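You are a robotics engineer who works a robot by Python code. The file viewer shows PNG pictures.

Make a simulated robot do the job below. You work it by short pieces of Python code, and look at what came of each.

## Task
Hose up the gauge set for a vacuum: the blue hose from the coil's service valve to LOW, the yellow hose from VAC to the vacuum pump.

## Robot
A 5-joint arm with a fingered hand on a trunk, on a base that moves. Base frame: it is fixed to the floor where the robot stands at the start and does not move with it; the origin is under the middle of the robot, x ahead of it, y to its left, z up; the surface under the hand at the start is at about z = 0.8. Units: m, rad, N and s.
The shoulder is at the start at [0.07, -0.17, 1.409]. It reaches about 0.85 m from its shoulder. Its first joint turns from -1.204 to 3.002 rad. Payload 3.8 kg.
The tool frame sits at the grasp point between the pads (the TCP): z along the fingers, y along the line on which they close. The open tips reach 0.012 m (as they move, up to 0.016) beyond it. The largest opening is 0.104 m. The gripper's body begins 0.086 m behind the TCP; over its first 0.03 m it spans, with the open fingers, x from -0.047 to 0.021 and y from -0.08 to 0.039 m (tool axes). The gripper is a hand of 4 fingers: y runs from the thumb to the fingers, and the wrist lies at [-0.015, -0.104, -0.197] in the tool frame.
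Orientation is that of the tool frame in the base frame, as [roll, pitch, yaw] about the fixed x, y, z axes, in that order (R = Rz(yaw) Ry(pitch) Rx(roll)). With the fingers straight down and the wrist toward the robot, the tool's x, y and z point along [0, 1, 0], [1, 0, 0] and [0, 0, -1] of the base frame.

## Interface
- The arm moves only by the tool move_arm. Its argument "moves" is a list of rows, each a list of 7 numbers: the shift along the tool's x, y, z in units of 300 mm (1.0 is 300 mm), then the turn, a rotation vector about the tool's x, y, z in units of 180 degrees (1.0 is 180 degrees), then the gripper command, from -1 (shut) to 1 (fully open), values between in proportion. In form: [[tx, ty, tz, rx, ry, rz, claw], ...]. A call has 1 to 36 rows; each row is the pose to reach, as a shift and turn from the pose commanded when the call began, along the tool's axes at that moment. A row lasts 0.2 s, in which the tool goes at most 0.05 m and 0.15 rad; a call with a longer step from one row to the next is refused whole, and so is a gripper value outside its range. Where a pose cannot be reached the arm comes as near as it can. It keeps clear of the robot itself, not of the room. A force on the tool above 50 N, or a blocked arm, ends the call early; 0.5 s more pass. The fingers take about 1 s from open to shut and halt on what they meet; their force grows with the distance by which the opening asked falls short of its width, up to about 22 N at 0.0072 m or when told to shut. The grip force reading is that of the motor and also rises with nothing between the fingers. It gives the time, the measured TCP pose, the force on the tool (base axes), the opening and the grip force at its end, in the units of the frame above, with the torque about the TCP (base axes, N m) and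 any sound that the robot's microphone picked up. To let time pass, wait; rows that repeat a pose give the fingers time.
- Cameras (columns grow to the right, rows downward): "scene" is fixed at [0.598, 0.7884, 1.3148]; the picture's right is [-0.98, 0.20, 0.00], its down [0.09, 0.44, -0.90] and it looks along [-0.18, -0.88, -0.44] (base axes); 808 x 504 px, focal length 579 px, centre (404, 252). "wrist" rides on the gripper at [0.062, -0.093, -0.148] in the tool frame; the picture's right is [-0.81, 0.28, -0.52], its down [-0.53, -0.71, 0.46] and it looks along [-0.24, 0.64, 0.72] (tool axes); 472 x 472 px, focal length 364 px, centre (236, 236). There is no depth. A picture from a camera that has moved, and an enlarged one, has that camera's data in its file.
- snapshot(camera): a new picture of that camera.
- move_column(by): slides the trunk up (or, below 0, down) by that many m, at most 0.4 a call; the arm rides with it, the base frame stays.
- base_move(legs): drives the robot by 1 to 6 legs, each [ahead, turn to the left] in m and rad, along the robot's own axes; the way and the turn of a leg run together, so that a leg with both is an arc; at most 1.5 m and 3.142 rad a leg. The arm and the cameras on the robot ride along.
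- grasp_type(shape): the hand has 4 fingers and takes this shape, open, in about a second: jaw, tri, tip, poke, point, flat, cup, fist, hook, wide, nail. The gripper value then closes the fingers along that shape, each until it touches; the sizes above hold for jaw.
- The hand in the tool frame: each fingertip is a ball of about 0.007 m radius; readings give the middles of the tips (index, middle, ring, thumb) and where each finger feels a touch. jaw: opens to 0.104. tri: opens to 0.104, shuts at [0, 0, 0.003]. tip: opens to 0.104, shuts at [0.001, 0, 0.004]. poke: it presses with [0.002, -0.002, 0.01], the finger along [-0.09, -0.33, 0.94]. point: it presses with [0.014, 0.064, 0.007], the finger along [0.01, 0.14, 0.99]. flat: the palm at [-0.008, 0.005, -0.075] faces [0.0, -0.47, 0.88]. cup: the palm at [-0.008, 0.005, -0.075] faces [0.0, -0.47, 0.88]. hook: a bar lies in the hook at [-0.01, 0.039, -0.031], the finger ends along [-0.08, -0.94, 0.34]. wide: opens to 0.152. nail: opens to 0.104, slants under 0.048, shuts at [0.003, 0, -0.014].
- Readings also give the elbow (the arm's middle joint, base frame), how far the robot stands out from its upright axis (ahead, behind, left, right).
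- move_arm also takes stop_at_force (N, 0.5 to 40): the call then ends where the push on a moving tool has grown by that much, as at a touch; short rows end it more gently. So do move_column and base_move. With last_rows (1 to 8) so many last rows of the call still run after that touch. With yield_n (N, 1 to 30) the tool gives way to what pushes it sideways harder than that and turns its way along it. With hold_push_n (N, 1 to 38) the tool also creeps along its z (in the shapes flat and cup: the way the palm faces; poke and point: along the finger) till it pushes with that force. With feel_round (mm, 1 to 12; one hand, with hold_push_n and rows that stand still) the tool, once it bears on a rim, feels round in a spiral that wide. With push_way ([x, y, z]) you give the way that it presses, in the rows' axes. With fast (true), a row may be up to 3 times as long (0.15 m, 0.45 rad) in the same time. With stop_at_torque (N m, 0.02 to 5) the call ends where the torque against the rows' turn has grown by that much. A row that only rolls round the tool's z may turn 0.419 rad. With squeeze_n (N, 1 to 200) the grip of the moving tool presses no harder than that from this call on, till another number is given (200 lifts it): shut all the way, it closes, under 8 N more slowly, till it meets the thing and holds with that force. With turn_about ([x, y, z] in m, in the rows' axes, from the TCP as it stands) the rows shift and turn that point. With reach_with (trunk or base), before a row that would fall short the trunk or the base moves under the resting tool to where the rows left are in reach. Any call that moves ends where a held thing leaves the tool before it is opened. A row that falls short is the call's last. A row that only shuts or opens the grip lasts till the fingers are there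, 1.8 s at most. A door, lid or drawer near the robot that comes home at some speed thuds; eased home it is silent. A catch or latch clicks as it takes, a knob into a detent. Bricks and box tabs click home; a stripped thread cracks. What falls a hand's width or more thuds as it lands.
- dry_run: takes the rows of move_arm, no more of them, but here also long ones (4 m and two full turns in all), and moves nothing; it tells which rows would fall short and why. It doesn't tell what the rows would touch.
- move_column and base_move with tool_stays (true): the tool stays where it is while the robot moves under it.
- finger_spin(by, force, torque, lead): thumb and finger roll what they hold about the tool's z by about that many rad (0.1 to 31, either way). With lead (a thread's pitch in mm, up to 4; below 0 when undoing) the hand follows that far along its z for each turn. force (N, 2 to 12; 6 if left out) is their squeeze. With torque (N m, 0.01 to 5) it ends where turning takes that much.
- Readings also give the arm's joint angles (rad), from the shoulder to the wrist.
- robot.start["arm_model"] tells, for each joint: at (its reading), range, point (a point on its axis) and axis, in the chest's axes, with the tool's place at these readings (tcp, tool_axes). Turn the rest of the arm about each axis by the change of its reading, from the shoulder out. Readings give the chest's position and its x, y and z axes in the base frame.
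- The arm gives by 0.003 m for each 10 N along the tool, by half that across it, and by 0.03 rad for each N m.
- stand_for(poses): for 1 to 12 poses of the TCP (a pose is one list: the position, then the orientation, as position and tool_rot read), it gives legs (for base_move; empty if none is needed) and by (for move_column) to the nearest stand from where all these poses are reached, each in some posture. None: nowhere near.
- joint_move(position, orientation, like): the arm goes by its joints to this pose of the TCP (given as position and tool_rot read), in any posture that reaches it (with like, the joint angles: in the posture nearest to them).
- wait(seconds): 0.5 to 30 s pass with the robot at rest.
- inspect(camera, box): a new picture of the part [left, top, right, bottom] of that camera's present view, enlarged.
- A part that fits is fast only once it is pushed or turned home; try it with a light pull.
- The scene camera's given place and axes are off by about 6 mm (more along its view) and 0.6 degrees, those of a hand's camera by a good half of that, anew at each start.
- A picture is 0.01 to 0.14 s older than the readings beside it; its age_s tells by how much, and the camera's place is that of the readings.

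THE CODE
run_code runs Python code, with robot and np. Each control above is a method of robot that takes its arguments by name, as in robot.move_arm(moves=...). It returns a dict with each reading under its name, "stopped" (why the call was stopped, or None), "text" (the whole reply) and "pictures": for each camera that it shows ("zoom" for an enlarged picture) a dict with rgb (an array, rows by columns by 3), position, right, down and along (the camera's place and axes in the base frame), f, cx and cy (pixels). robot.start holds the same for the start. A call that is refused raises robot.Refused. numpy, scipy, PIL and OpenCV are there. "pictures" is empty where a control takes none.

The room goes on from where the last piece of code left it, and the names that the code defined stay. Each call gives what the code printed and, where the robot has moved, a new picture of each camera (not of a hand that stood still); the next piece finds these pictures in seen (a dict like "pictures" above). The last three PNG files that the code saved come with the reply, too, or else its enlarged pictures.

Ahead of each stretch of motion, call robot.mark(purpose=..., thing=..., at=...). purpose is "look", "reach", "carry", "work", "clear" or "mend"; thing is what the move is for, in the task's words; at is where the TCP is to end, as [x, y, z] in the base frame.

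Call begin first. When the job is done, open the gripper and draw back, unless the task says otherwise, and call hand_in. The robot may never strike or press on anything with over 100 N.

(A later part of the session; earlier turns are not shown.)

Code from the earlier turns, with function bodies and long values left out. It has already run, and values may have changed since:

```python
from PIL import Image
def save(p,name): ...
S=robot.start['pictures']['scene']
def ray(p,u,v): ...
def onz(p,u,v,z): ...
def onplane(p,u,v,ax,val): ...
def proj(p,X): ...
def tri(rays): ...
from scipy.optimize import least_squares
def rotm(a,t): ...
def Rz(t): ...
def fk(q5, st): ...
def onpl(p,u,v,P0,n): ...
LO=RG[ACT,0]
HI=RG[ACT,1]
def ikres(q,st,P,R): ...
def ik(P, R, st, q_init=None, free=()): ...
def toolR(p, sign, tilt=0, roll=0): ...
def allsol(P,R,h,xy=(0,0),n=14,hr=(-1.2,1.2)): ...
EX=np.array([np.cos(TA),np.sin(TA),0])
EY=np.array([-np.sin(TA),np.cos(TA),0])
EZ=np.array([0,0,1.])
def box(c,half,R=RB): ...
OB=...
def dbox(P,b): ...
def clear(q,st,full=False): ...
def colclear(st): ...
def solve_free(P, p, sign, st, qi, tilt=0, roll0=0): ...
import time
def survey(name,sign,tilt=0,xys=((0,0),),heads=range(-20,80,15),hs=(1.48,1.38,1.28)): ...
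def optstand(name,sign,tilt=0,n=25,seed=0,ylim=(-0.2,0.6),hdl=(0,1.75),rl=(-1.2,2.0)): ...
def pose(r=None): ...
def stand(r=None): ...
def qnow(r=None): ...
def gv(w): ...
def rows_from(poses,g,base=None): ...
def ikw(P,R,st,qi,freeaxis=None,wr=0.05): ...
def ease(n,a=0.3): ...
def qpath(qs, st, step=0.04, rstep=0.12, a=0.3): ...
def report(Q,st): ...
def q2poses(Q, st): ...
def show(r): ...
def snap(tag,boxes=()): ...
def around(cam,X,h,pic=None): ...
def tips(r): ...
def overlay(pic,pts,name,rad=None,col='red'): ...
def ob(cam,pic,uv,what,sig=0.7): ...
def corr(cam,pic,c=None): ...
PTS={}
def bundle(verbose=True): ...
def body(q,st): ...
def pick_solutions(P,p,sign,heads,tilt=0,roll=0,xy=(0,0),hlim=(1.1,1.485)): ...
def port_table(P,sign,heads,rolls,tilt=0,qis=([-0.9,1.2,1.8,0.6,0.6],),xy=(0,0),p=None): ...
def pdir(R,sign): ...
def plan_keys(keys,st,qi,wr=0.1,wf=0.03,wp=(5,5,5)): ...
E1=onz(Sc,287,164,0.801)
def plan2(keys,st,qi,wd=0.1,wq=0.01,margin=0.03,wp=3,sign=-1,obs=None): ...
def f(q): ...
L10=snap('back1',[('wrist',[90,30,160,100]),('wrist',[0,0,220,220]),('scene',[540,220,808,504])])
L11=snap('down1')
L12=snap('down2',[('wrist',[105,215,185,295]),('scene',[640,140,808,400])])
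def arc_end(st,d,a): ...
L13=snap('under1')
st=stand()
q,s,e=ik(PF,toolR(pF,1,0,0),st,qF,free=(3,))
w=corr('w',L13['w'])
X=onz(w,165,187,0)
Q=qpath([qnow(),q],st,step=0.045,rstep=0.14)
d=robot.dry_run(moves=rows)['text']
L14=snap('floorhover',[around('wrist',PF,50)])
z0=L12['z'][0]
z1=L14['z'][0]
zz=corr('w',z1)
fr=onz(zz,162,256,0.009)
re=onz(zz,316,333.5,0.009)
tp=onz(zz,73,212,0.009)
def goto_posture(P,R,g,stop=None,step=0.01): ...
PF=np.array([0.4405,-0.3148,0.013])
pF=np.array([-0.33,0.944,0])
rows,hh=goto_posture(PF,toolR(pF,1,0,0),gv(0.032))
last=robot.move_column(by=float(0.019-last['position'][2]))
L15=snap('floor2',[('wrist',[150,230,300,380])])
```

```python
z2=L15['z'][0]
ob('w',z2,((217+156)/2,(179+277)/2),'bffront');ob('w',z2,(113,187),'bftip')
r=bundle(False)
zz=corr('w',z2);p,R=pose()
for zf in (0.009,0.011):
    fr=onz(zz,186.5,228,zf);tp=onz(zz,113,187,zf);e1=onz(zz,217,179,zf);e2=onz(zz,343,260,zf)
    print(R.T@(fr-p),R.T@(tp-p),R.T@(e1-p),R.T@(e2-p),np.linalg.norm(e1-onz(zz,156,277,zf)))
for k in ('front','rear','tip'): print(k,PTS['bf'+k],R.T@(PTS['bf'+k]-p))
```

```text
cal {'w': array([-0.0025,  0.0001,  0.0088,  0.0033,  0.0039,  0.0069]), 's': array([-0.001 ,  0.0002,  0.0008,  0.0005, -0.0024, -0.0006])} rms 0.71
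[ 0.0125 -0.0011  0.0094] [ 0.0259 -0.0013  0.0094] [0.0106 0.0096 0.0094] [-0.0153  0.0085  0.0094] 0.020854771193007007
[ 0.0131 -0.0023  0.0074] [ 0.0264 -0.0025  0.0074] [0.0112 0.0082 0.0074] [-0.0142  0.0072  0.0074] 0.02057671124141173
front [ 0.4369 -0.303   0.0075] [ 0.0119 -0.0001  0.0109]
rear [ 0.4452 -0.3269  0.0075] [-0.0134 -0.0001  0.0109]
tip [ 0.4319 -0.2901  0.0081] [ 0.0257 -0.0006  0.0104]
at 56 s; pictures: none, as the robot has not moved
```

```python
last=robot.move_column(by=-0.009,stop_at_force=3);show(last)
last=robot.move_arm(moves=[[0,0,0,0,0,0,-1],[0,0,0,0,0,0,-1]]);show(last)
last=robot.move_column(by=0.05);show(last)
L16=snap('floor3',[('wrist',[150,230,300,380])])
overlay(corr('w',L16['z'][0]),tips(last),'z2.png',0.007)
```

```text
{'t': 57.6, 'stopped': 'the force on the tool changed by as much as was asked; the commanded pose is now the measured one', 'position': [0.4391, -0.3149, 0.0119], 'tool_rot': [-3.137, -0.003, 1.906], 'force': [-0.4, 0.4, 1.6], 'moment': [-0.01, 0.03, -0.01], 'gripper_width': 0.0329, 'gripper_force': 0.0, 'joint angles': [-0.852, 1.11, 0.0, 1.159, 0.0, 0.166, 1.407], 'chest position': [-0.1142, 0.0302, 0.5581], 'robot x, y, heading': [-0.1153, 0.0336, 0.719]}
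fingertips: [[0.0081, 0.0227, 0.004], [-0.0093, 0.0245, 0.0037], [-0.0254, -0.0065, -0.056], [0.0002, -0.024, 0.0026]]
touch: [-, -, -, [0.0036, -0.027, 0.012]]
stopped: the force on the tool changed by as much as was asked; the commanded pose is now the measured one
{'t': 59.3, 'stopped': None, 'position': [0.4391, -0.3148, 0.0116], 'tool_rot': [-3.137, -0.003, 1.906], 'force': [-0.2, -0.2, 0.7], 'moment': [-0.04, 0.03, 0.01], 'gripper_width': 0.0136, 'gripper_force': 21.4, 'joint angles': [-0.85, 1.11, 0.0, 1.157, 0.0, 0.168, 1.405], 'chest position': [-0.1141, 0.0302, 0.5581], 'robot x, y, heading': [-0.1153, 0.0336, 0.719]}
mean force: [-0.61, 0.01, 1.52]
fingertips: [[0.0089, 0.0117, 0.0038], [-0.0101, 0.0122, 0.0031], [-0.025, -0.0072, -0.059], [-0.0005, -0.0148, 0.0021]]
touch: [[0.0092, 0.0086, 0.0026], [-0.0106, 0.0082, 0.003], -, [0.0003, -0.0098, 0.0028]]
joints allow a turn about the tool's z of: [0.0, 0.0]
{'t': 60.3, 'stopped': None, 'position': [0.4389, -0.3145, 0.0628], 'tool_rot': [3.142, -0.002, 1.904], 'force': [0.2, 0.2, -0.7], 'moment': [0.04, 0.03, -0.01], 'gripper_width': 0.0117, 'gripper_force': 22.2, 'joint angles': [-0.845, 1.103, 0.0, 1.155, 0.0, 0.166, 1.398], 'chest position': [-0.114, 0.0305, 0.6112], 'robot x, y, heading': [-0.1153, 0.0336, 0.719]}
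fingertips: [[0.0087, 0.012, 0.004], [-0.0109, 0.0118, 0.0044], [-0.0252, -0.0049, -0.0656], [-0.0005, -0.0148, 0.0021]]
touch: [[0.0086, 0.0084, 0.0021], [-0.0106, 0.0082, 0.0032], -, [0.0003, -0.0101, 0.0028]]
at 60 s; pictures: scene, wrist, z1.png, z2.png
```

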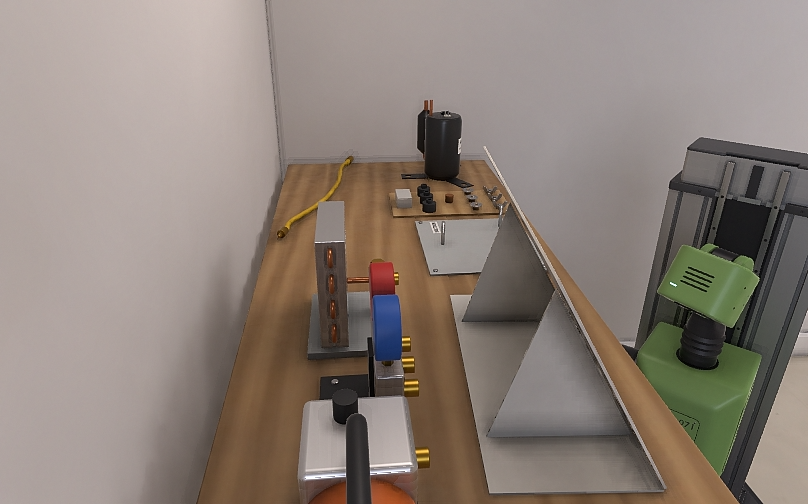

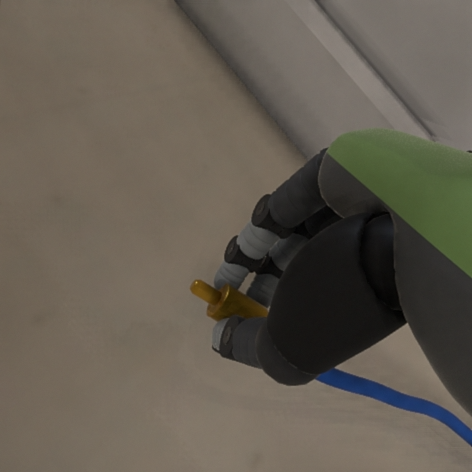

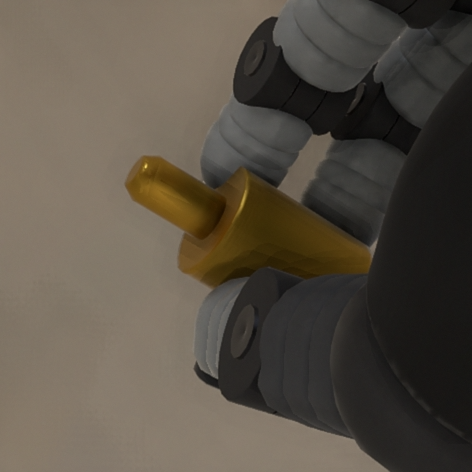

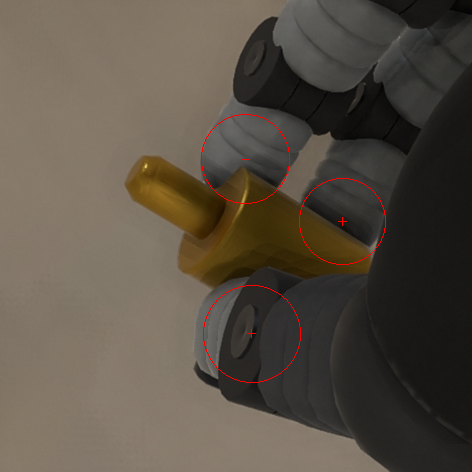

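```python
im=Image.fromarray(L11['w']['rgb'].astype(np.uint8)).crop((70,372,190,472)).resize((840,700),Image.LANCZOS)
im=im.point(lambda v:min(255,int(v*1.7)));im.save('z1.png')
w1=corr('w',L11['w']);
for k in 'xyz':
    X=np.array([0.6,-0.77,0.01]);d=np.zeros(3);d['xyz'.index(k)]=0.05;print(k,proj(w1,X+d)-proj(w1,X))
```

```text
x [  9.5359 -12.4973]
y [ -7.4655 -15.9165]
z [14.7743 -3.0386]
at 60 s; pictures: z1.png
```

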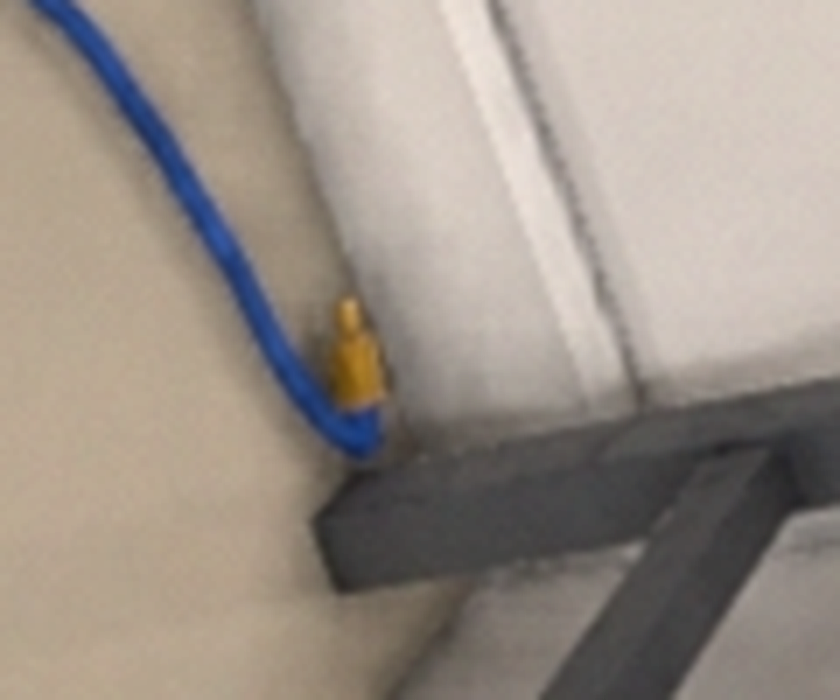

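```python
ZS={}
ZS['sv']=robot.inspect(camera='scene',box=[335,240,435,302])['pictures']['zoom'];save(ZS['sv'],'z1.png')
ZS['g']=robot.inspect(camera='scene',box=[335,322,465,404])['pictures']['zoom'];save(ZS['g'],'z2.png')
ZS['p']=robot.inspect(camera='scene',box=[350,410,480,492])['pictures']['zoom'];save(ZS['p'],'z3.png')
for k,z in ZS.items(): print(k,z['f'],z['cx'],z['cy'])
```

```text
sv 4680.4 557.5 98.5
g 3560.3 428.6 -430.2
p 3560.3 336.4 -971.1
at 60 s; pictures: z1.png, z2.png, z3.png
```

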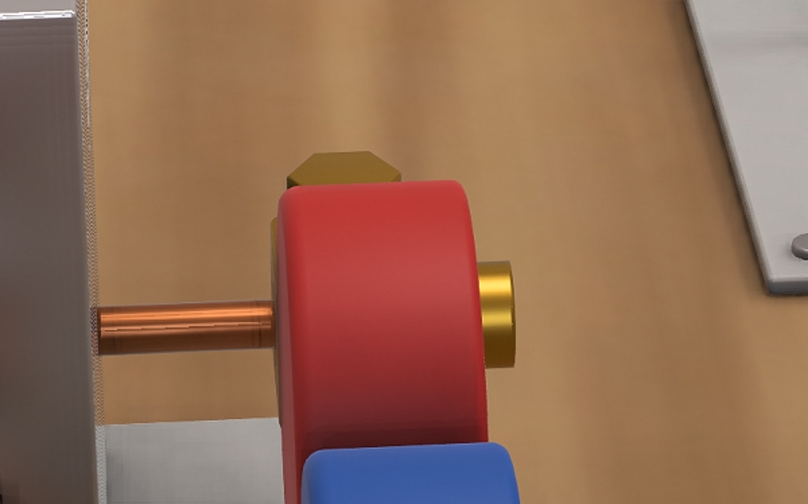

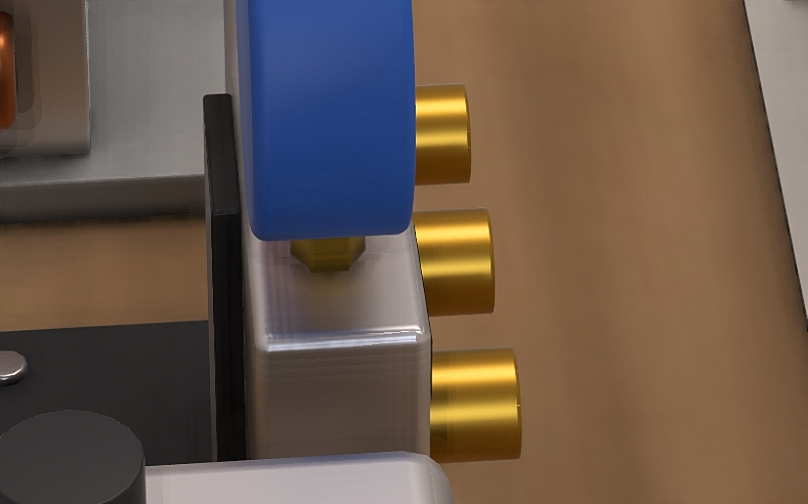

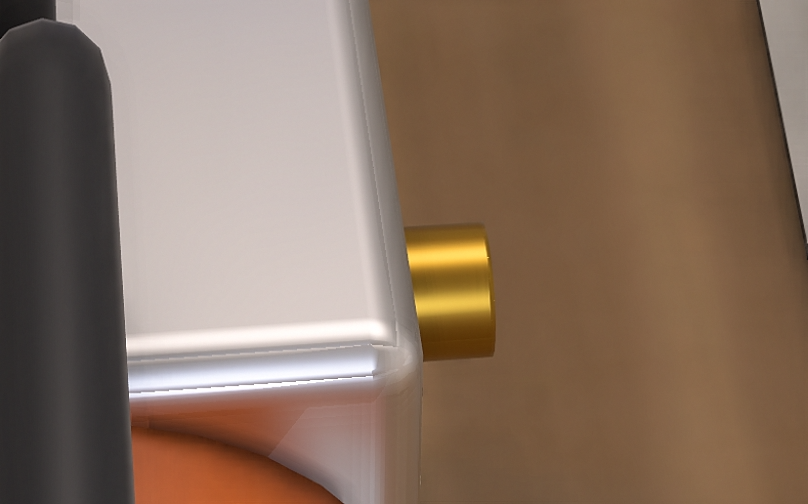

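```python
ob('w',L10['z'][0],(172,212),'SV',0.5);ob('s',ZS['sv'],(512.5,314),'SV',0.5)
ob('w',L10['z'][0],(340,196),'svcap');ob('s',ZS['sv'],(344,172),'svcap')
# coil top corner (far, front) and base plate corners
ob('w',L10['z'][1],(428,163),'coil_tf',1);ob('s',S,(344,201.5),'coil_tf',1)
r=bundle()
def angw(z,a,b):
    return np.arccos(ray(z,*a)[1]@ray(z,*b)[1])
zs_=corr('s',ZS['sv']);D=angw(zs_,(510,261),(514,367))*np.linalg.norm(PTS['SV']-zs_['position']);print('port dia',D)
for n,z,a_,b_ in (('HIGH','g',(465,84),(470,183)),('VAC','g',(488,208),(494,313)),('LOW','g',(514,347),(521,459)),('PUMP','p',(484,223),(494,357))):
    z=corr('s',ZS[z]);o,d=ray(z,(a_[0]+b_[0])/2,(a_[1]+b_[1])/2);print(n,o+d*D/angw(z,a_,b_), o+d*0.022/angw(z,a_,b_), d)
```

```text
SV [0.4506 0.0027 0.8704] [2.  1.9 1.5]
b1front [ 0.6123 -0.3794  0.8111] [1.2 1.  1.6]
b1rear [ 0.6158 -0.355   0.8106] [1.2 0.9 1.5]
b1sl [ 0.6172 -0.3388  0.8112] [1.6 1.  2.1]
b1tip [ 0.6129 -0.394   0.807 ] [1.2 0.9 1.5]
bffront [ 0.4368 -0.303   0.0078] [1.6 0.7 2.1]
bfrear [ 0.4451 -0.3269  0.0079] [1.7 0.8 2.7]
bftip [ 0.4318 -0.2901  0.0084] [1.6 0.7 2.1]
coil_tf [ 0.5242 -0.0606  0.9816] [2.1 2.4 1.8]
svcap [ 0.4823 -0.0007  0.9027] [2.  2.1 1.6]
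cal {'w': array([-0.0026, -0.    ,  0.0087,  0.0029,  0.0045,  0.0079]), 's': array([ 0.0002,  0.0023,  0.    ,  0.0016, -0.0033,  0.0016])} rms 0.67
port dia 0.020680614552002215
HIGH [0.469  0.1814 0.8727] [0.4608 0.1426 0.8446] [-0.1694 -0.7984 -0.5778]
VAC [0.4733 0.2248 0.8726] [0.4654 0.1888 0.8445] [-0.1715 -0.777  -0.6056]
LOW [0.4777 0.2685 0.8726] [0.47   0.2353 0.8445] [-0.1737 -0.7523 -0.6355]
PUMP [0.4902 0.3722 0.8702] [0.4834 0.3456 0.8419] [-0.1745 -0.6755 -0.7165]
at 60 s; pictures: none, as the robot has not moved
```

```python
PORT={'SV':PTS['SV'].copy(),'HIGH':np.array([0.4688,0.180,0.8715]),'VAC':np.array([0.4730,0.2235,0.8715]),'LOW':np.array([0.4774,0.2672,0.8715]),'PUMP':np.array([0.4903,0.373,0.8712])}
Sc=corr('s',S)
nP=PORT['LOW']@EX;print('port tip n',{k:round(v@EX,4) for k,v in PORT.items()},{k:round(v@EY,4) for k,v in PORT.items()})
def bench(X): return np.array([X@EX,X@EY,X[2]])
for n,uv,pl in (('blue dial front mid',(401.5,328),PORT['LOW']@EY-0.005),('blue top',(398,295),PORT['LOW']@EY-0.022),('blue back',(373,328),PORT['LOW']@EY-0.005),('red top',(393,262),PORT['HIGH']@EY-0.012),('manif top corner',(403.5,376),PORT['LOW']@EY+0.022)):
    print(n,bench(onpl(Sc,*uv,EY*pl,EY)))
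for n,uv in (('pump far top',(403,396)),('pump near top',(413,465))): print(n,bench(onpl(Sc,*uv,EX*(PORT['PUMP']@EX+0.02),EX)),bench(onz(Sc,*uv,0.91)),bench(onz(Sc,*uv,0.93)))
A=onz(Sc,451,295,0.803);B=onz(Sc,489,492,0.803);C=onz(Sc,665,490,0.803);e=(B-A)/np.linalg.norm(B-A)
T1=onpl(Sc,485,147,A,e);print(bench(A),bench(B),bench(C),bench(T1),e)
w=corr('w',L10['z'][1]);print('panel corner from wrist',bench(onz(w,121,205,0.803)),'gusset',bench(onz(w,76,92,0.803)),bench(onz(Sc,462,321,0.803)),bench(onz(Sc,487,435,0.803)))
print('coil base',[bench(onz(w,*uv,0.813)) for uv in ((158,55),(228,246),(308,262))])
print('studs',bench(onz(w,203,465,0.805)),bench(onz(Sc,443,244,0.805)),bench(onz(Sc,501,224,0.805)),'plate',bench(onz(Sc,416,220,0.805)),bench(onz(Sc,430,274,0.805)))
```

```text
port tip n {'SV': np.float64(0.448), 'HIGH': np.float64(0.4482), 'VAC': np.float64(0.448), 'LOW': np.float64(0.448), 'PUMP': np.float64(0.4501)} {'SV': np.float64(0.0482), 'HIGH': np.float64(0.2264), 'VAC': np.float64(0.2701), 'LOW': np.float64(0.3141), 'PUMP': np.float64(0.4206)}
blue dial front mid [0.467  0.3091 0.9523]
blue top [0.4691 0.2921 0.9849]
blue back [0.4985 0.3091 0.9545]
red top [0.4685 0.2144 0.9863]
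manif top corner [0.4675 0.3361 0.9072]
pump far top [0.4701 0.3574 0.8974] [0.4715 0.3722 0.91  ] [0.4736 0.3958 0.93  ]
pump near top [0.4701 0.4549 0.8983] [0.4714 0.4659 0.91  ] [0.4736 0.4848 0.93  ]
[ 0.3526 -0.0059  0.803 ] [0.3823 0.4106 0.803 ] [0.1921 0.4269 0.803 ] [ 0.3093 -0.0028  1.0641] [0.1714 0.9852 0.    ]
panel corner from wrist [ 0.3532 -0.0083  0.803 ] gusset [0.35   0.0764 0.803 ] [0.3489 0.0765 0.803 ] [0.3654 0.3272 0.803 ]
coil base [array([0.4568, 0.1491, 0.813 ]), array([ 0.4555, -0.0216,  0.813 ]), array([ 0.5903, -0.0088,  0.813 ])]
studs [ 0.3352 -0.2063  0.805 ] [ 0.335  -0.2054  0.805 ] [ 0.1928 -0.293   0.805 ] plate [ 0.3754 -0.3343  0.805 ] [ 0.3788 -0.0813  0.805 ]
at 60 s; pictures: none, as the robot has not moved
```

```python
def bb(n,s,z): return box(EX*np.mean(n)+EY*np.mean(s)+EZ*np.mean(z),[np.ptp(n)/2,np.ptp(s)/2,np.ptp(z)/2])
def fromb(n,s,z): return EX*n+EY*s+EZ*z
pe=e.copy();pn=np.array([e[1],-e[0],0]);pup=pn*0.5+EZ*0.866;ptop=T1+pe*0.209
OB['panel']=box(ptop-pup*0.15,[0.15,0.21,0.003],np.array([pup,pe,np.cross(pup,pe)]).T)
gu=np.array([-0.29*pn[0],-0.29*pn[1],0.957]);gn=np.cross(pe,gu)
gn=gn if gn@pn>0 else -gn
for nm,G in (('gus1',fromb(0.3495,0.0765,0.803)),('gus2',fromb(0.3654,0.3272,0.803))):
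    OB[nm]=box(G+gu*0.105-gn*0.02,[0.105,0.002,0.02],np.array([gu,pe,np.cross(gu,pe)]).T)
OB['coil']=bb((0.526,0.568),(-0.02,0.152),(0.8,0.983));OB['gauge']=bb((0.467,0.51),(0.197,0.343),(0.8,0.987))
OB['pump']=bb((0.47,0.57),(0.358,0.6),(0.8,0.902));OB['handle']=bb((0.508,0.532),(0.375,0.6),(0.9,0.965))
OB['valve']=bb((0.464,0.496),(0.032,0.064),(0.8,0.904));OB['coilbase']=bb((0.456,0.59),(-0.022,0.15),(0.8,0.814))
OB['stud']=bb((0.33,0.34),(-0.211,-0.2),(0.8,0.857))
def roll_table(name,sign,heads,rolls,xys=((0,0),),tilt=0,qis=([0.3,0.05,1.1,-1.5,2.6],[-0.85,1.4,2.1,-0.4,-1.9],[-0.6,0.8,1.7,0.1,-2.5]),minc=0.012,top=12):
    out=[]
    for xy in xys:
      for hd in heads:
        if colclear((xy[0],xy[1],np.radians(hd)))<0.015: continue
        for ro in rolls:
            got=[]
            for qi in qis:
                R=toolR(EX,sign,np.radians(tilt),np.radians(ro))
                q,s,e=ik(PORT[name]-EX*0.032,R,(xy[0],xy[1],np.radians(hd),1.3),np.array(qi,float),free=(3,))
                if e<3e-4 and 1.1<s[3]<1.484 and not any(np.abs(q-g).max()<0.05 for g in got):
                    got.append(q)
                    q2,s2,e2=ik(PORT[name]-EX*0.0125,R,s,q,free=(3,))
                    c=min(clear(q,s),clear(q2,s2))
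                    if e2<3e-4 and c>minc: out.append((round(c,3),xy,hd,ro,round(s[3],3),round(s2[3],3),q.round(2).tolist(),{k:v for k,v in {**clear(q2,s2,True),**{k+'0':v for k,v in clear(q,s,True).items()}}.items() if v[0]<0.03}))
    out.sort(key=lambda o:-o[0])
    for o in out[:top]: print(o)
    return out
t=time.time()
o=roll_table('LOW',1,(40,50,60,70),(10,20,30,40,50,60,70,80,90,100),xys=((-0.02,-0.1),(-0.02,0.0),(-0.02,0.1)),minc=0.008,top=30)
print(time.time()-t)
```

```text
20.40296173095703
at 60 s; pictures: none, as the robot has not moved
```

```python
o=roll_table('LOW',1,(40,55,65),(10,25,40,55,70,85,100),xys=((-0.02,-0.1),(-0.02,0.0),(-0.02,0.1)),minc=-0.03,top=25)
```

```text
(np.float64(0.008), (-0.02, -0.1), 65, 70, np.float64(1.123), np.float64(1.132), [-0.79, 2.47, 2.15, -0.28, -0.94], {'gauge': (0.008, 5), 'gauge0': (0.01, 3)})
(np.float64(0.008), (-0.02, 0.0), 55, 70, np.float64(1.119), np.float64(1.13), [-0.74, 2.41, 2.29, -0.31, -1.13], {'gauge': (0.008, 7), 'gauge0': (0.01, 3)})
(np.float64(0.008), (-0.02, 0.0), 65, 70, np.float64(1.21), np.float64(1.218), [-0.94, 2.0, 2.22, -0.45, -1.42], {'gauge': (0.008, 7), 'gauge0': (0.01, 3)})
(np.float64(0.008), (-0.02, 0.0), 65, 85, np.float64(1.184), np.float64(1.193), [-0.77, 1.54, 2.24, -0.43, -1.83], {'coil': (0.01, 4), 'gauge': (0.008, 7), 'table': (0.02, 10), 'coil0': (0.028, 4), 'gauge0': (0.009, 3), 'table0': (0.02, 10)})
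(np.float64(0.008), (-0.02, 0.1), 55, 70, np.float64(1.225), np.float64(1.232), [-0.97, 1.88, 2.26, -0.4, -1.68], {'gauge': (0.008, 7), 'gauge0': (0.01, 3)})
(np.float64(0.008), (-0.02, 0.1), 55, 85, np.float64(1.213), np.float64(1.217), [-0.85, 1.46, 2.21, -0.27, -2.05], {'coil': (0.01, 4), 'gauge': (0.008, 7), 'table': (0.02, 10), 'coil0': (0.028, 4), 'gauge0': (0.009, 3), 'table0': (0.02, 10)})
(np.float64(0.008), (-0.02, 0.1), 65, 70, np.float64(1.29), np.float64(1.296), [-1.03, 1.51, 2.12, -0.37, -1.92], {'gauge': (0.008, 7), 'gauge0': (0.01, 3)})
(np.float64(0.008), (-0.02, 0.1), 65, 85, np.float64(1.301), np.float64(1.303), [-0.89, 1.1, 1.97, -0.12, -2.29], {'coil': (0.01, 4), 'gauge': (0.008, 7), 'table': (0.02, 10), 'coil0': (0.028, 4), 'gauge0': (0.009, 3), 'table0': (0.02, 10)})
(np.float64(0.007), (-0.02, 0.0), 65, 100, np.float64(1.196), np.float64(1.202), [-0.66, 1.09, 2.11, -0.2, -2.23], {'coil': (0.007, 4), 'gauge': (0.008, 7), 'table': (0.011, 10), 'valve': (0.02, 0), 'coil0': (0.026, 4), 'gauge0': (0.027, 7), 'table0': (0.011, 10)})
(np.float64(0.007), (-0.02, 0.1), 55, 100, np.float64(1.212), np.float64(1.213), [-0.76, 1.13, 2.08, -0.01, -2.32], {'coil': (0.007, 4), 'gauge': (0.008, 7), 'table': (0.011, 10), 'valve': (0.02, 0), 'coil0': (0.026, 4), 'gauge0': (0.027, 7), 'table0': (0.011, 10)})
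(np.float64(0.007), (-0.02, 0.1), 65, 100, np.float64(1.311), np.float64(1.312), [-0.77, 0.84, 1.75, 0.23, -2.5], {'panel': (0.027, 16), 'coil': (0.007, 4), 'gauge': (0.008, 5), 'table': (0.011, 10), 'valve': (0.02, 0), 'panel0': (0.015, 17), 'coil0': (0.026, 4), 'gauge0': (0.027, 5), 'table0': (0.011, 10)})
(np.float64(-0.011), (-0.02, 0.0), 65, 10, np.float64(1.408), np.float64(1.441), [0.38, 0.22, 1.19, -2.01, 2.68], {'panel': (0.017, 17), 'gauge': (0.008, 7), 'pump': (0.029, 12), 'panel0': (-0.011, 17), 'gauge0': (0.027, 5)})
at 60 s; pictures: none, as the robot has not moved
```

```python
def stand_scan(name,sign,xs,ys,heads,hs=(1.475,),tilt=0,qi=(0.5,0.05,0.8,-1.3,2.6),ro0=0.6,top=15,ign=(5,7,9,10,13)):
    out=[]
    for x in xs:
     for y in ys:
      for hd in heads:
       if colclear((x,y,np.radians(hd)))<0.015: continue
       for h in hs:
        st_=(x,y,np.radians(hd),h);cs=[];ros=[];q=np.array(qi,float);ok=True
        for d in (0.05,0.0125):
            q,ro,e=solve_free(PORT[name]-EX*d,EX,sign,st_,q,np.radians(tilt),ro0)
            if e>3e-4 or q[2]<0.35 or abs(q[4])>2.93 or abs(q[3])>1.93: ok=False;break
            B,rr=body(q,st_);m=np.ones(len(B),bool);m[list(ign)]=False
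            cs.append({k:round(float((dbox(B[m],b)-rr[m]).min()),3) for k,b in OB.items()});ros.append(round(np.degrees(ro),1))
        if ok:
            c={k:min(a[k] for a in cs) for k in OB};out.append((min(c.values()),x,y,hd,h,ros,q.round(2).tolist(),{k:v for k,v in c.items() if v<0.04}))
    out.sort(key=lambda o:-o[0])
    for o in out[:top]: print(o)
    return out
t=time.time()
o=stand_scan('LOW',1,(-0.03,-0.08,-0.13,-0.18),(-0.1,-0.05,0,0.05,0.1,0.15),(25,35,45,55,65),top=25);print(time.time()-t)
```

```text
(0.011, -0.03, -0.05, 55, 1.475, [np.float64(33.3), np.float64(29.6)], [0.53, 0.08, 0.77, -1.41, 2.59], {'panel': 0.011, 'gauge': 0.016, 'pump': 0.037})
(0.01, -0.03, -0.1, 55, 1.475, [np.float64(37.5), np.float64(33.7)], [0.7, 0.04, 0.45, -1.2, 2.61], {'panel': 0.01, 'gauge': 0.016})
(0.01, -0.08, 0, 45, 1.475, [np.float64(36.1), np.float64(33.5)], [0.62, 0.05, 0.6, -1.27, 2.43], {'panel': 0.01, 'gauge': 0.016})
(0.009, -0.08, 0, 55, 1.475, [np.float64(24.8), np.float64(23.3)], [0.62, 0.17, 0.58, -1.4, 2.52], {'panel': 0.009, 'gauge': 0.016, 'pump': 0.034})
(0.009, -0.13, 0.1, 35, 1.475, [np.float64(34.7), np.float64(33.3)], [0.71, 0.07, 0.43, -1.18, 2.24], {'panel': 0.009, 'gauge': 0.016})
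(0.009, -0.13, 0.1, 45, 1.475, [np.float64(25.4), np.float64(24.7)], [0.63, 0.19, 0.56, -1.35, 2.33], {'panel': 0.009, 'gauge': 0.016, 'pump': 0.035})
(0.008, -0.03, 0, 55, 1.475, [np.float64(28.6), np.float64(25.2)], [0.42, 0.12, 0.94, -1.54, 2.57], {'panel': 0.008, 'gauge': 0.016, 'pump': 0.035})
(0.008, -0.08, 0.05, 45, 1.475, [np.float64(32.0), np.float64(29.6)], [0.5, 0.1, 0.82, -1.42, 2.41], {'panel': 0.008, 'gauge': 0.016, 'pump': 0.038})
(0.007, -0.08, 0.05, 55, 1.475, [np.float64(20.1), np.float64(18.6)], [0.5, 0.22, 0.77, -1.54, 2.5], {'panel': 0.007, 'gauge': 0.016, 'pump': 0.032})
(0.007, -0.13, 0.15, 35, 1.475, [np.float64(30.8), np.float64(29.7)], [0.58, 0.12, 0.67, -1.33, 2.21], {'panel': 0.007, 'gauge': 0.016, 'pump': 0.038})
(0.006, -0.03, -0.05, 65, 1.475, [np.float64(18.2), np.float64(16.5)], [0.61, 0.2, 0.57, -1.52, 2.67], {'panel': 0.006, 'gauge': 0.016, 'pump': 0.031})
(0.006, -0.08, 0, 35, 1.475, [np.float64(44.7), np.float64(41.6)], [0.71, -0.08, 0.42, -1.07, 2.33], {'panel': 0.006, 'gauge': 0.016})
(0.006, -0.13, 0.15, 45, 1.475, [np.float64(21.0), np.float64(20.6)], [0.53, 0.24, 0.72, -1.46, 2.31], {'panel': 0.006, 'gauge': 0.016, 'pump': 0.033})
(0.005, -0.03, -0.05, 45, 1.475, [np.float64(44.5), np.float64(40.6)], [0.52, -0.04, 0.78, -1.25, 2.48], {'panel': 0.005, 'gauge': 0.016})
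(0.005, -0.03, 0.05, 55, 1.475, [np.float64(23.6), np.float64(20.4)], [0.33, 0.17, 1.06, -1.65, 2.56], {'panel': 0.005, 'gauge': 0.016, 'pump': 0.033})
(0.005, -0.08, 0.05, 35, 1.475, [np.float64(41.2), np.float64(38.6)], [0.54, -0.02, 0.74, -1.27, 2.3], {'panel': 0.005, 'gauge': 0.016})
(0.005, -0.08, 0.1, 45, 1.475, [np.float64(27.5), np.float64(25.4)], [0.41, 0.15, 0.95, -1.52, 2.39], {'panel': 0.005, 'gauge': 0.016, 'pump': 0.035})
(0.005, -0.13, 0.15, 25, 1.475, [np.float64(38.7), np.float64(37.1)], [0.7, -0.0, 0.45, -1.15, 2.11], {'panel': 0.005, 'gauge': 0.016})
(0.003, -0.03, 0, 65, 1.475, [np.float64(13.0), np.float64(11.2)], [0.49, 0.23, 0.76, -1.66, 2.65], {'panel': 0.003, 'gauge': 0.016, 'pump': 0.029, 'gus2': 0.037})
(0.003, -0.08, 0.1, 35, 1.475, [np.float64(37.2), np.float64(34.9)], [0.45, 0.03, 0.91, -1.38, 2.27], {'panel': 0.003, 'gauge': 0.016})
(0.003, -0.08, 0.1, 55, 1.475, [np.float64(15.2), np.float64(13.9)], [0.41, 0.26, 0.89, -1.64, 2.48], {'panel': 0.003, 'gauge': 0.016, 'pump': 0.03, 'gus2': 0.038})
(0.003, -0.08, 0.15, 35, 1.475, [np.float64(32.9), np.float64(30.9)], [0.37, 0.09, 1.02, -1.47, 2.25], {'panel': 0.003, 'gauge': 0.016, 'pump': 0.038})
(0.003, -0.08, 0.15, 45, 1.475, [np.float64(22.7), np.float64(21.0)], [0.34, 0.21, 1.04, -1.59, 2.37], {'panel': 0.003, 'gauge': 0.016, 'pump': 0.033})
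(0.003, -0.13, 0.1, 55, 1.475, [np.float64(14.2), np.float64(14.9)], [0.61, 0.31, 0.51, -1.44, 2.41], {'panel': 0.003, 'gauge': 0.016, 'pump': 0.031, 'gus2': 0.038})
(0.002, -0.03, 0, 45, 1.475, [np.float64(40.5), np.float64(36.8)], [0.4, 0.0, 0.98, -1.38, 2.46], {'panel': 0.002, 'gauge': 0.016})
8.20582365989685
at 60 s; pictures: none, as the robot has not moved
```

```python
st=stand()
c0=np.array([st[0],st[1],0]);Pc=c0+Rz(st[2])@np.array([0.5*np.cos(np.radians(-63)),0.5*np.sin(np.radians(-63)),0]);Pc[2]=st[3]-0.08
print(Pc)
keys=[([0.425,-0.275,0.16],[-0.3,0.85,0.45]),([0.395,-0.225,0.30],[-0.25,0.6,0.75]),([0.365,-0.18,0.43],[-0.15,0.35,0.92]),(Pc,[-0.05,0.2,1])]
qs=plan2(keys,st,qnow(),wd=0.06,wq=0.012,margin=0.04,obs=('table','wall','floor'))
Q=qpath(qs,st,step=0.022,rstep=0.09);report(Q,st)
rows=rows_from(q2poses(Q,st),-1);d=robot.dry_run(moves=rows)['text'];print(d)
qC=qs[-1];print(fk(qC,st)[2])
```

```text
[ 0.3488 -0.1587  0.5312]
[-1.09  1.3   1.05  1.04 -1.22] [ 0.4254 -0.2751  0.1596] p [-0.25  0.71  0.66] z [ 0.65  0.63 -0.43] {}
[-1.09  1.47  0.87  1.85 -1.08] [ 0.3956 -0.2251  0.2996] p [-0.14  0.29  0.95] z [ 0.24  0.94 -0.25] {}
[-0.89  1.52  0.99  1.95 -2.94] [ 0.3739 -0.1665  0.4099] p [-0.73 -0.5  -0.47] z [-0.68  0.59  0.43] {}
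[-0.48  1.49  1.23  1.95 -2.94] [ 0.3762 -0.0937  0.4975] p [-0.53 -0.35 -0.77] z [-0.85  0.28  0.45] {}
90 rows; end [ 0.3762 -0.0937  0.4975] [-0.48  1.49  1.23  1.95 -2.94] {}
Traceback (most recent call last):
  File "code53", line 8, in <module>
    rows=rows_from(q2poses(Q,st),-1);d=robot.dry_run(moves=rows)['text'];print(d)
                                       ~~~~~~~~~~~~~^^^^^^^^^^^^
Refused: the rows must be a list of 1 to 36 entries
at 60 s; pictures: none, as the robot has not moved
```

```python
def solve_all(P,pp,st,sign=1,n=30,wd=0.1,q7=(-3,3),seed=1):
    rg=np.random.default_rng(seed);out=[];pp=np.array(pp,float);pp/=np.linalg.norm(pp)
    lo=LO+0.08;hi=HI-0.08;lo[4]=max(lo[4],q7[0]);hi[4]=min(hi[4],q7[1])
    for i in range(n):
        r=least_squares(lambda q:np.r_[fk(q,st)[0]-P,wd*(sign*fk(q,st)[1][:,0]-pp)],rg.uniform(lo,hi),bounds=(lo,hi),max_nfev=60)
        if not any(np.abs(r.x-o[1]).max()<0.1 for o in out): out.append((np.linalg.norm(r.fun),r.x))
    out.sort(key=lambda o:o[0])
    for e,q in out[:5]:
        p,R,pts=fk(q,st);print(round(e,4),q.round(2),p,'p',(sign*R[:,0]).round(2),'z',R[:,2].round(2),'elbow',pts[2].round(2),'wrist',pts[3].round(2))
    return out
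for ang,rad,dz in ((-63,0.5,-0.08),(-50,0.6,-0.08),(-45,0.66,-0.1),(-60,0.66,-0.1)):
    Pc=c0+Rz(st[2])@np.array([rad*np.cos(np.radians(ang)),rad*np.sin(np.radians(ang)),0]);Pc[2]=st[3]+dz
    print(ang,rad);solve_all(Pc,[0,0.2,1],st,q7=(0.8,3),n=16)
```

```text
-63 0.5
0.0777 [-0.52  1.61  1.2   1.93  2.74] [ 0.3785 -0.0959  0.4979] p [0.06 0.11 0.99] z [-0.98  0.21  0.03] elbow [ 0.3  -0.29  0.61] wrist [ 0.55 -0.24  0.49]
0.2098 [-0.36  1.49  2.43 -1.93  2.92] [ 0.5185 -0.067   0.461 ] p [0.38 0.37 0.85] z [ 0.86  0.21 -0.47] elbow [ 0.28 -0.3   0.58] wrist [ 0.31 -0.02  0.52]
-50 0.6
0.0008 [-0.32  1.63  1.05  1.63  2.92] [ 0.4782 -0.0658  0.531 ] p [-0.01  0.2   0.98] z [-0.8   0.59 -0.12] elbow [ 0.3  -0.29  0.62] wrist [ 0.57 -0.27  0.56]
0.064 [-0.16  1.47  2.43 -1.93  2.92] [ 0.5346 -0.0523  0.5251] p [0.26 0.23 0.94] z [ 0.91  0.26 -0.32] elbow [ 0.29 -0.29  0.57] wrist [ 0.32 -0.01  0.56]
-45 0.66
0.002 [-0.27  1.58  1.16  1.18  2.92] [ 0.5442 -0.0183  0.5108] p [-0.02  0.19  0.98] z [-0.55  0.82 -0.17] elbow [ 0.29 -0.29  0.6 ] wrist [ 0.57 -0.24  0.54]
0.0248 [-0.16  1.44  2.4  -1.73  2.92] [ 0.5454 -0.0159  0.5156] p [0.24 0.22 0.95] z [ 0.85  0.42 -0.31] elbow [ 0.29 -0.29  0.56] wrist [ 0.33 -0.01  0.55]
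-60 0.66
0.0 [-0.34  1.54  0.58  1.83  2.87] [ 0.5092 -0.1869  0.5112] p [-0.    0.2   0.98] z [-0.61  0.78 -0.16] elbow [ 0.29 -0.29  0.59] wrist [ 0.55 -0.41  0.54]
0.0998 [-0.26  1.49  2.12 -1.93  2.92] [ 0.5889 -0.1462  0.4907] p [0.37 0.28 0.89] z [ 0.93 -0.07 -0.37] elbow [ 0.29 -0.29  0.58] wrist [ 0.4  -0.04  0.52]
at 60 s; pictures: none, as the robot has not moved
```

```python
Pc=c0+Rz(st[2])@np.array([0.35,-0.53,0]);Pc[2]=st[3]-0.085
lo=LO+0.1;hi=HI-0.1
r=least_squares(lambda q:np.r_[fk(q,st)[0]-Pc,0.03*(fk(q,st)[1][:,0]-[0,0,1])],[-0.3,1.45,2.3,-1.8,2.8],bounds=(lo,hi));qC=r.x
p,R,pts=fk(qC,st);print(qC,p,Pc,R[:,0],R[:,2],pts[2],pts[3])
for t in np.linspace(0,1,7):
    q=qnow()+(qC-qnow())*t;p,R,pts=fk(q,st);print(p,R[:,0].round(2),clear(q,st,True))
```

```text
[-0.2758  1.5377  2.2833 -1.9071  2.902 ] [ 0.565  -0.093   0.5023] [ 0.4972 -0.1424  0.5262] [0.3256 0.3536 0.8769] [ 0.9187  0.1012 -0.3819] [ 0.2903 -0.2923  0.5926] [ 0.3556 -0.0211  0.534 ]
[ 0.4399 -0.3146  0.0631] [-0.33  0.94  0.  ] {}
[ 0.5098 -0.2514  0.1   ] [-0.09  0.99  0.04] {}
[ 0.5637 -0.1937  0.1583] [0.13 0.98 0.13] {}
[ 0.5981 -0.1461  0.2336] [0.32 0.9  0.29] {}
[ 0.6105 -0.1121  0.3203] [0.43 0.76 0.48] {}
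[ 0.5995 -0.0941  0.4122] [0.44 0.57 0.69] {}
[ 0.565  -0.093   0.5023] [0.33 0.35 0.88] {}
at 60 s; pictures: none, as the robot has not moved
```

```python
Q=qpath([qnow(),qC],st,step=0.03,rstep=0.1);report(Q,st)
rows=rows_from(q2poses(Q,st),-1);d=robot.dry_run(moves=rows)['text'];print(d)
assert 'every row is in reach' in d
robot.mark(purpose='mend',thing='blue hose',at=[0.565,-0.093,0.502])
last=robot.move_arm(moves=rows);show(last)
L17=snap('floor4',[('wrist',[150,230,300,380])])
```

```text
26 rows; end [ 0.565  -0.093   0.5023] [-0.28  1.54  2.28 -1.91  2.9 ] {}
every row is in reach
fingertips at the last pose, as now bent (base frame): [[0.574, -0.101, 0.511], [0.567, -0.108, 0.494], [0.494, -0.104, 0.503], [0.563, -0.08, 0.496]]
{'t': 66.0, 'stopped': None, 'position': [0.5633, -0.0944, 0.5018], 'tool_rot': [2.488, -1.069, 0.823], 'force': [0.1, -0.7, -1.8], 'moment': [0.08, 0.0, 0.04], 'gripper_width': 0.0117, 'gripper_force': 22.3, 'joint angles': [-0.283, 1.543, 0.0, 2.288, 0.0, -1.916, 2.913], 'chest position': [-0.1145, 0.0295, 0.6106], 'robot x, y, heading': [-0.1153, 0.0336, 0.719]}
fingertips: [[0.0104, 0.0109, 0.0032], [-0.0088, 0.0117, 0.0031], [-0.0245, -0.0035, -0.0666], [0.0011, -0.015, 0.0032]]
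touch: [[0.0107, 0.0071, 0.0029], [-0.0092, 0.0069, 0.0036], -, [0.0009, -0.009, 0.0032]]
joints allow a turn about the tool's z of: [0.175, 0.0]
at 68 s; pictures: scene, wrist, z1.png
```

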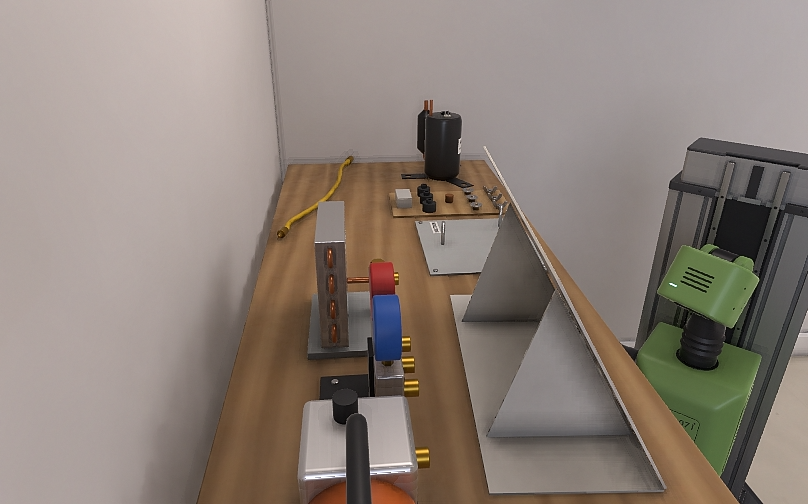

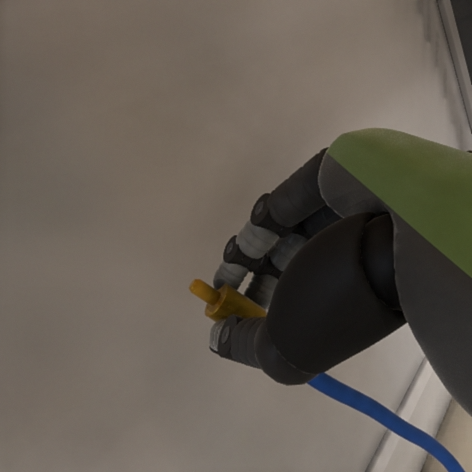

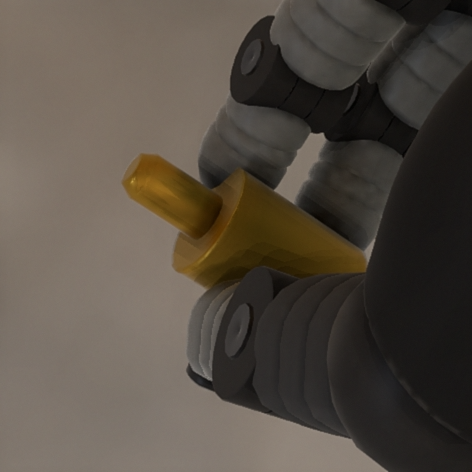

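```python
OB['legFR']=box(fromb(0.155,E1@EY+0.035,0.375),[0.02,0.02,0.375])
st=stand()
for t in np.linspace(0,1,6):
    s=np.r_[arc_end(st,-0.31*t,-0.71*t),st[3]];print(fk(qC,s)[0],clear(qC,s,True))
s=np.r_[arc_end(s,-0.075,0),st[3]]
for h in np.linspace(0.6,1.47,12): print(clear(qC,np.r_[s[:3],h],True),end='')
robot.mark(purpose='mend',thing='blue hose',at=[-0.03,-0.61,1.36])
last=robot.base_move(legs=[[-0.31,-0.71],[-0.075,0]]);show(last)
B,rr=body(qnow(),stand());print((B@EX+rr).max(),(B@EY-rr).min(),E1@EY)
L18=snap('out1',[('wrist',[150,230,300,380])])
```

```text
[ 0.5645 -0.094   0.5017] {}
[ 0.4905 -0.2259  0.5017] {}
[ 0.3987 -0.3459  0.5017] {}
[ 0.2907 -0.4518  0.5017] {}
[ 0.1688 -0.5413  0.5017] {}
[ 0.0355 -0.6127  0.5017] {}
{}{}{}{}{}{}{}{}{}{}{}{}{'t': 71.2, 'stopped': None, 'position': [-0.0404, -0.612, 0.5016], 'tool_rot': [2.487, -1.069, 0.124], 'force': [1.0, -0.2, -0.6], 'moment': [0.04, -0.01, 0.01], 'gripper_width': 0.0121, 'gripper_force': 22.0, 'joint angles': [-0.279, 1.539, 0.0, 2.286, 0.0, -1.915, 2.906], 'chest position': [-0.4789, -0.0798, 0.6099], 'robot x, y, heading': [-0.4786, -0.0809, 0.009]}
fingertips: [[0.0083, 0.0115, 0.0031], [-0.0091, 0.0103, 0.0027], [-0.0245, -0.0035, -0.0666], [0.0013, -0.0136, 0.0021]]
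touch: [[0.0082, 0.0081, 0.0034], [-0.008, 0.0059, 0.0053], -, [0.001, -0.0097, 0.0023]]
0.017430513764811605 -0.6774627786980308 -0.7863331856872458
at 73 s; pictures: scene, wrist, z1.png
```

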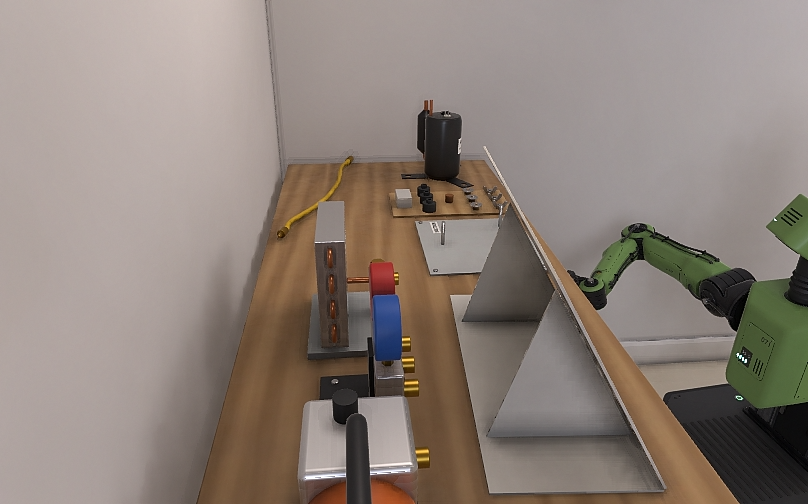

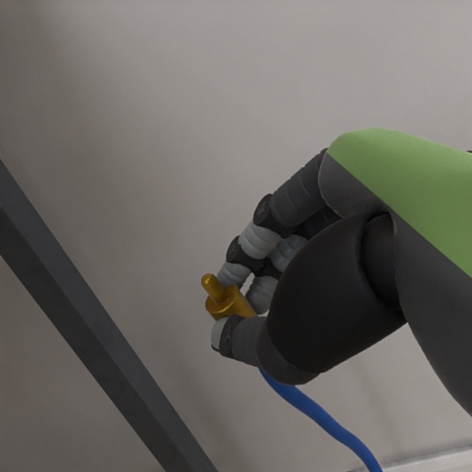

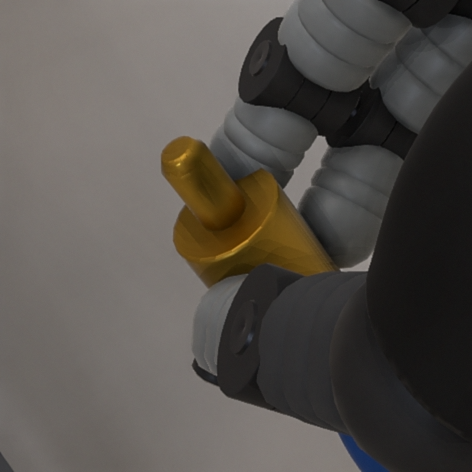

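```python
st=stand();q=qnow().copy();q[0]+=0.36;q[3]=max(q[3],-1.9);q[4]=min(q[4],2.9)
p,R,_=fk(q,st);print(p,R[:,0],R[:,2])
Q=qpath([qnow(),q],st,step=0.02,rstep=0.05);report(Q,st)
rows=rows_from(q2poses(Q,st),-1);d=robot.dry_run(moves=rows)['text'];print(d)
assert 'every row is in reach' in d
last=robot.move_arm(moves=rows);show(last)
L19=snap('out2',[('wrist',[150,230,300,380])])
```

```text
[-0.0231 -0.6102  0.6355] [0.1414 0.0609 0.9881] [ 0.8575 -0.5062 -0.0915]
10 rows; end [-0.0231 -0.6102  0.6355] [ 0.08  1.54  2.29 -1.9   2.9 ] {}
every row is in reach
fingertips at the last pose, as now bent (base frame): [[-0.024, -0.623, 0.644], [-0.027, -0.622, 0.627], [-0.081, -0.575, 0.616], [-0.014, -0.6, 0.633]]
{'t': 76.7, 'stopped': None, 'position': [-0.0228, -0.611, 0.6336], 'tool_rot': [2.192, -1.418, 0.425], 'force': [1.0, 0.1, -1.5], 'moment': [-0.01, 0.05, -0.04], 'gripper_width': 0.0111, 'gripper_force': 21.9, 'joint angles': [0.066, 1.548, 0.0, 2.288, 0.0, -1.899, 2.918], 'chest position': [-0.4789, -0.0798, 0.6099], 'robot x, y, heading': [-0.4786, -0.0809, 0.009]}
fingertips: [[0.0072, 0.012, 0.0048], [-0.0074, 0.0115, 0.0043], [-0.0245, -0.0035, -0.0666], [-0.0004, -0.0145, 0.002]]
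touch: [[0.0082, 0.008, 0.003], [-0.0081, 0.0074, 0.0043], -, [0.0004, -0.0096, 0.0021]]
joints allow a turn about the tool's z of: [0.175, 0.0]
at 79 s; pictures: scene, wrist, z1.png
```

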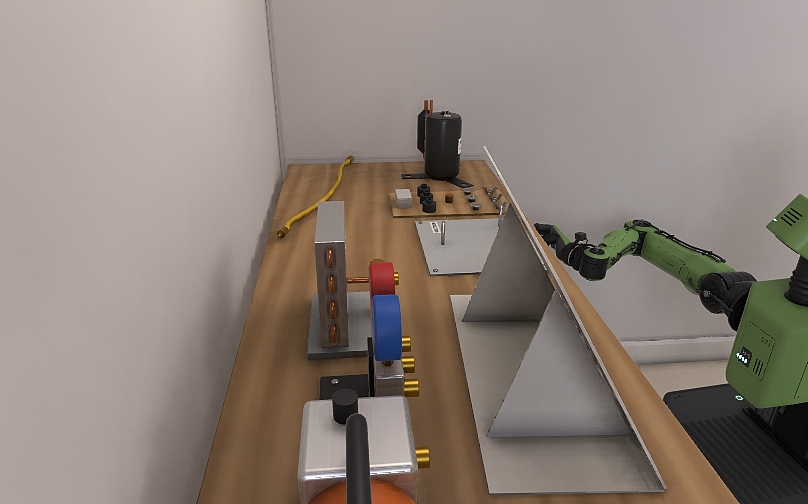

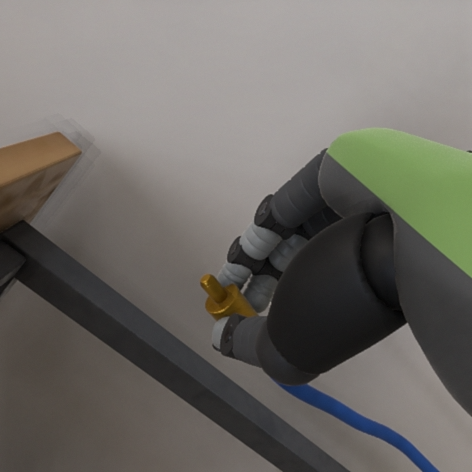

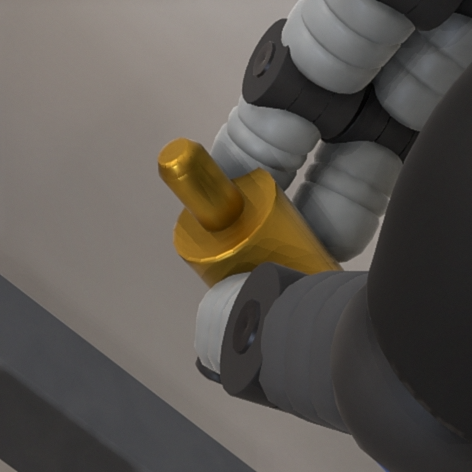

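```python
robot.mark(purpose='mend',thing='blue hose',at=[-0.023,-0.611,1.42])
last=robot.move_column(by=0.395);show(last)
L20=snap('up1',[('wrist',[150,230,300,380]),around('scene',last['position'],45)])
if not last['stopped']:
    last=robot.move_column(by=0.395);show(last)
L21=snap('up2');z=robot.inspect(camera='wrist',box=[150,230,300,380])['pictures']['zoom'];save(z,'z3.png')
```

```text
{'t': 84.3, 'stopped': None, 'position': [-0.024, -0.6112, 1.0272], 'tool_rot': [2.192, -1.418, 0.425], 'force': [-0.1, 1.0, -1.3], 'moment': [0.07, 0.07, 0.01], 'gripper_width': 0.0116, 'gripper_force': 21.8, 'joint angles': [0.065, 1.548, 0.0, 2.288, 0.0, -1.899, 2.92], 'chest position': [-0.4798, -0.0804, 1.0042], 'robot x, y, heading': [-0.4786, -0.0809, 0.009]}
fingertips: [[0.0072, 0.012, 0.0048], [-0.0074, 0.0115, 0.0043], [-0.0245, -0.0035, -0.0666], [-0.0004, -0.0145, 0.002]]
touch: [[0.0083, 0.0079, 0.0033], [-0.0072, 0.0078, 0.0044], -, [0.0003, -0.0091, 0.0033]]
{'t': 92.4, 'stopped': None, 'position': [-0.0235, -0.6112, 1.4221], 'tool_rot': [2.19, -1.417, 0.425], 'force': [0.0, -0.4, -1.3], 'moment': [0.05, 0.07, -0.04], 'gripper_width': 0.0103, 'gripper_force': 22.0, 'joint angles': [0.068, 1.548, 0.0, 2.288, 0.0, -1.901, 2.916], 'chest position': [-0.4787, -0.0803, 1.3986], 'robot x, y, heading': [-0.4786, -0.0809, 0.009]}
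fingertips: [[0.0072, 0.012, 0.0048], [-0.0095, 0.0096, 0.0033], [-0.0245, -0.0035, -0.0666], [-0.0001, -0.0136, 0.0031]]
touch: [[0.0073, 0.008, 0.0031], [-0.0095, 0.0056, 0.005], -, [0.0004, -0.0084, 0.0028]]
at 92 s; pictures: scene, wrist, z1.png, z2.png, z3.png
```

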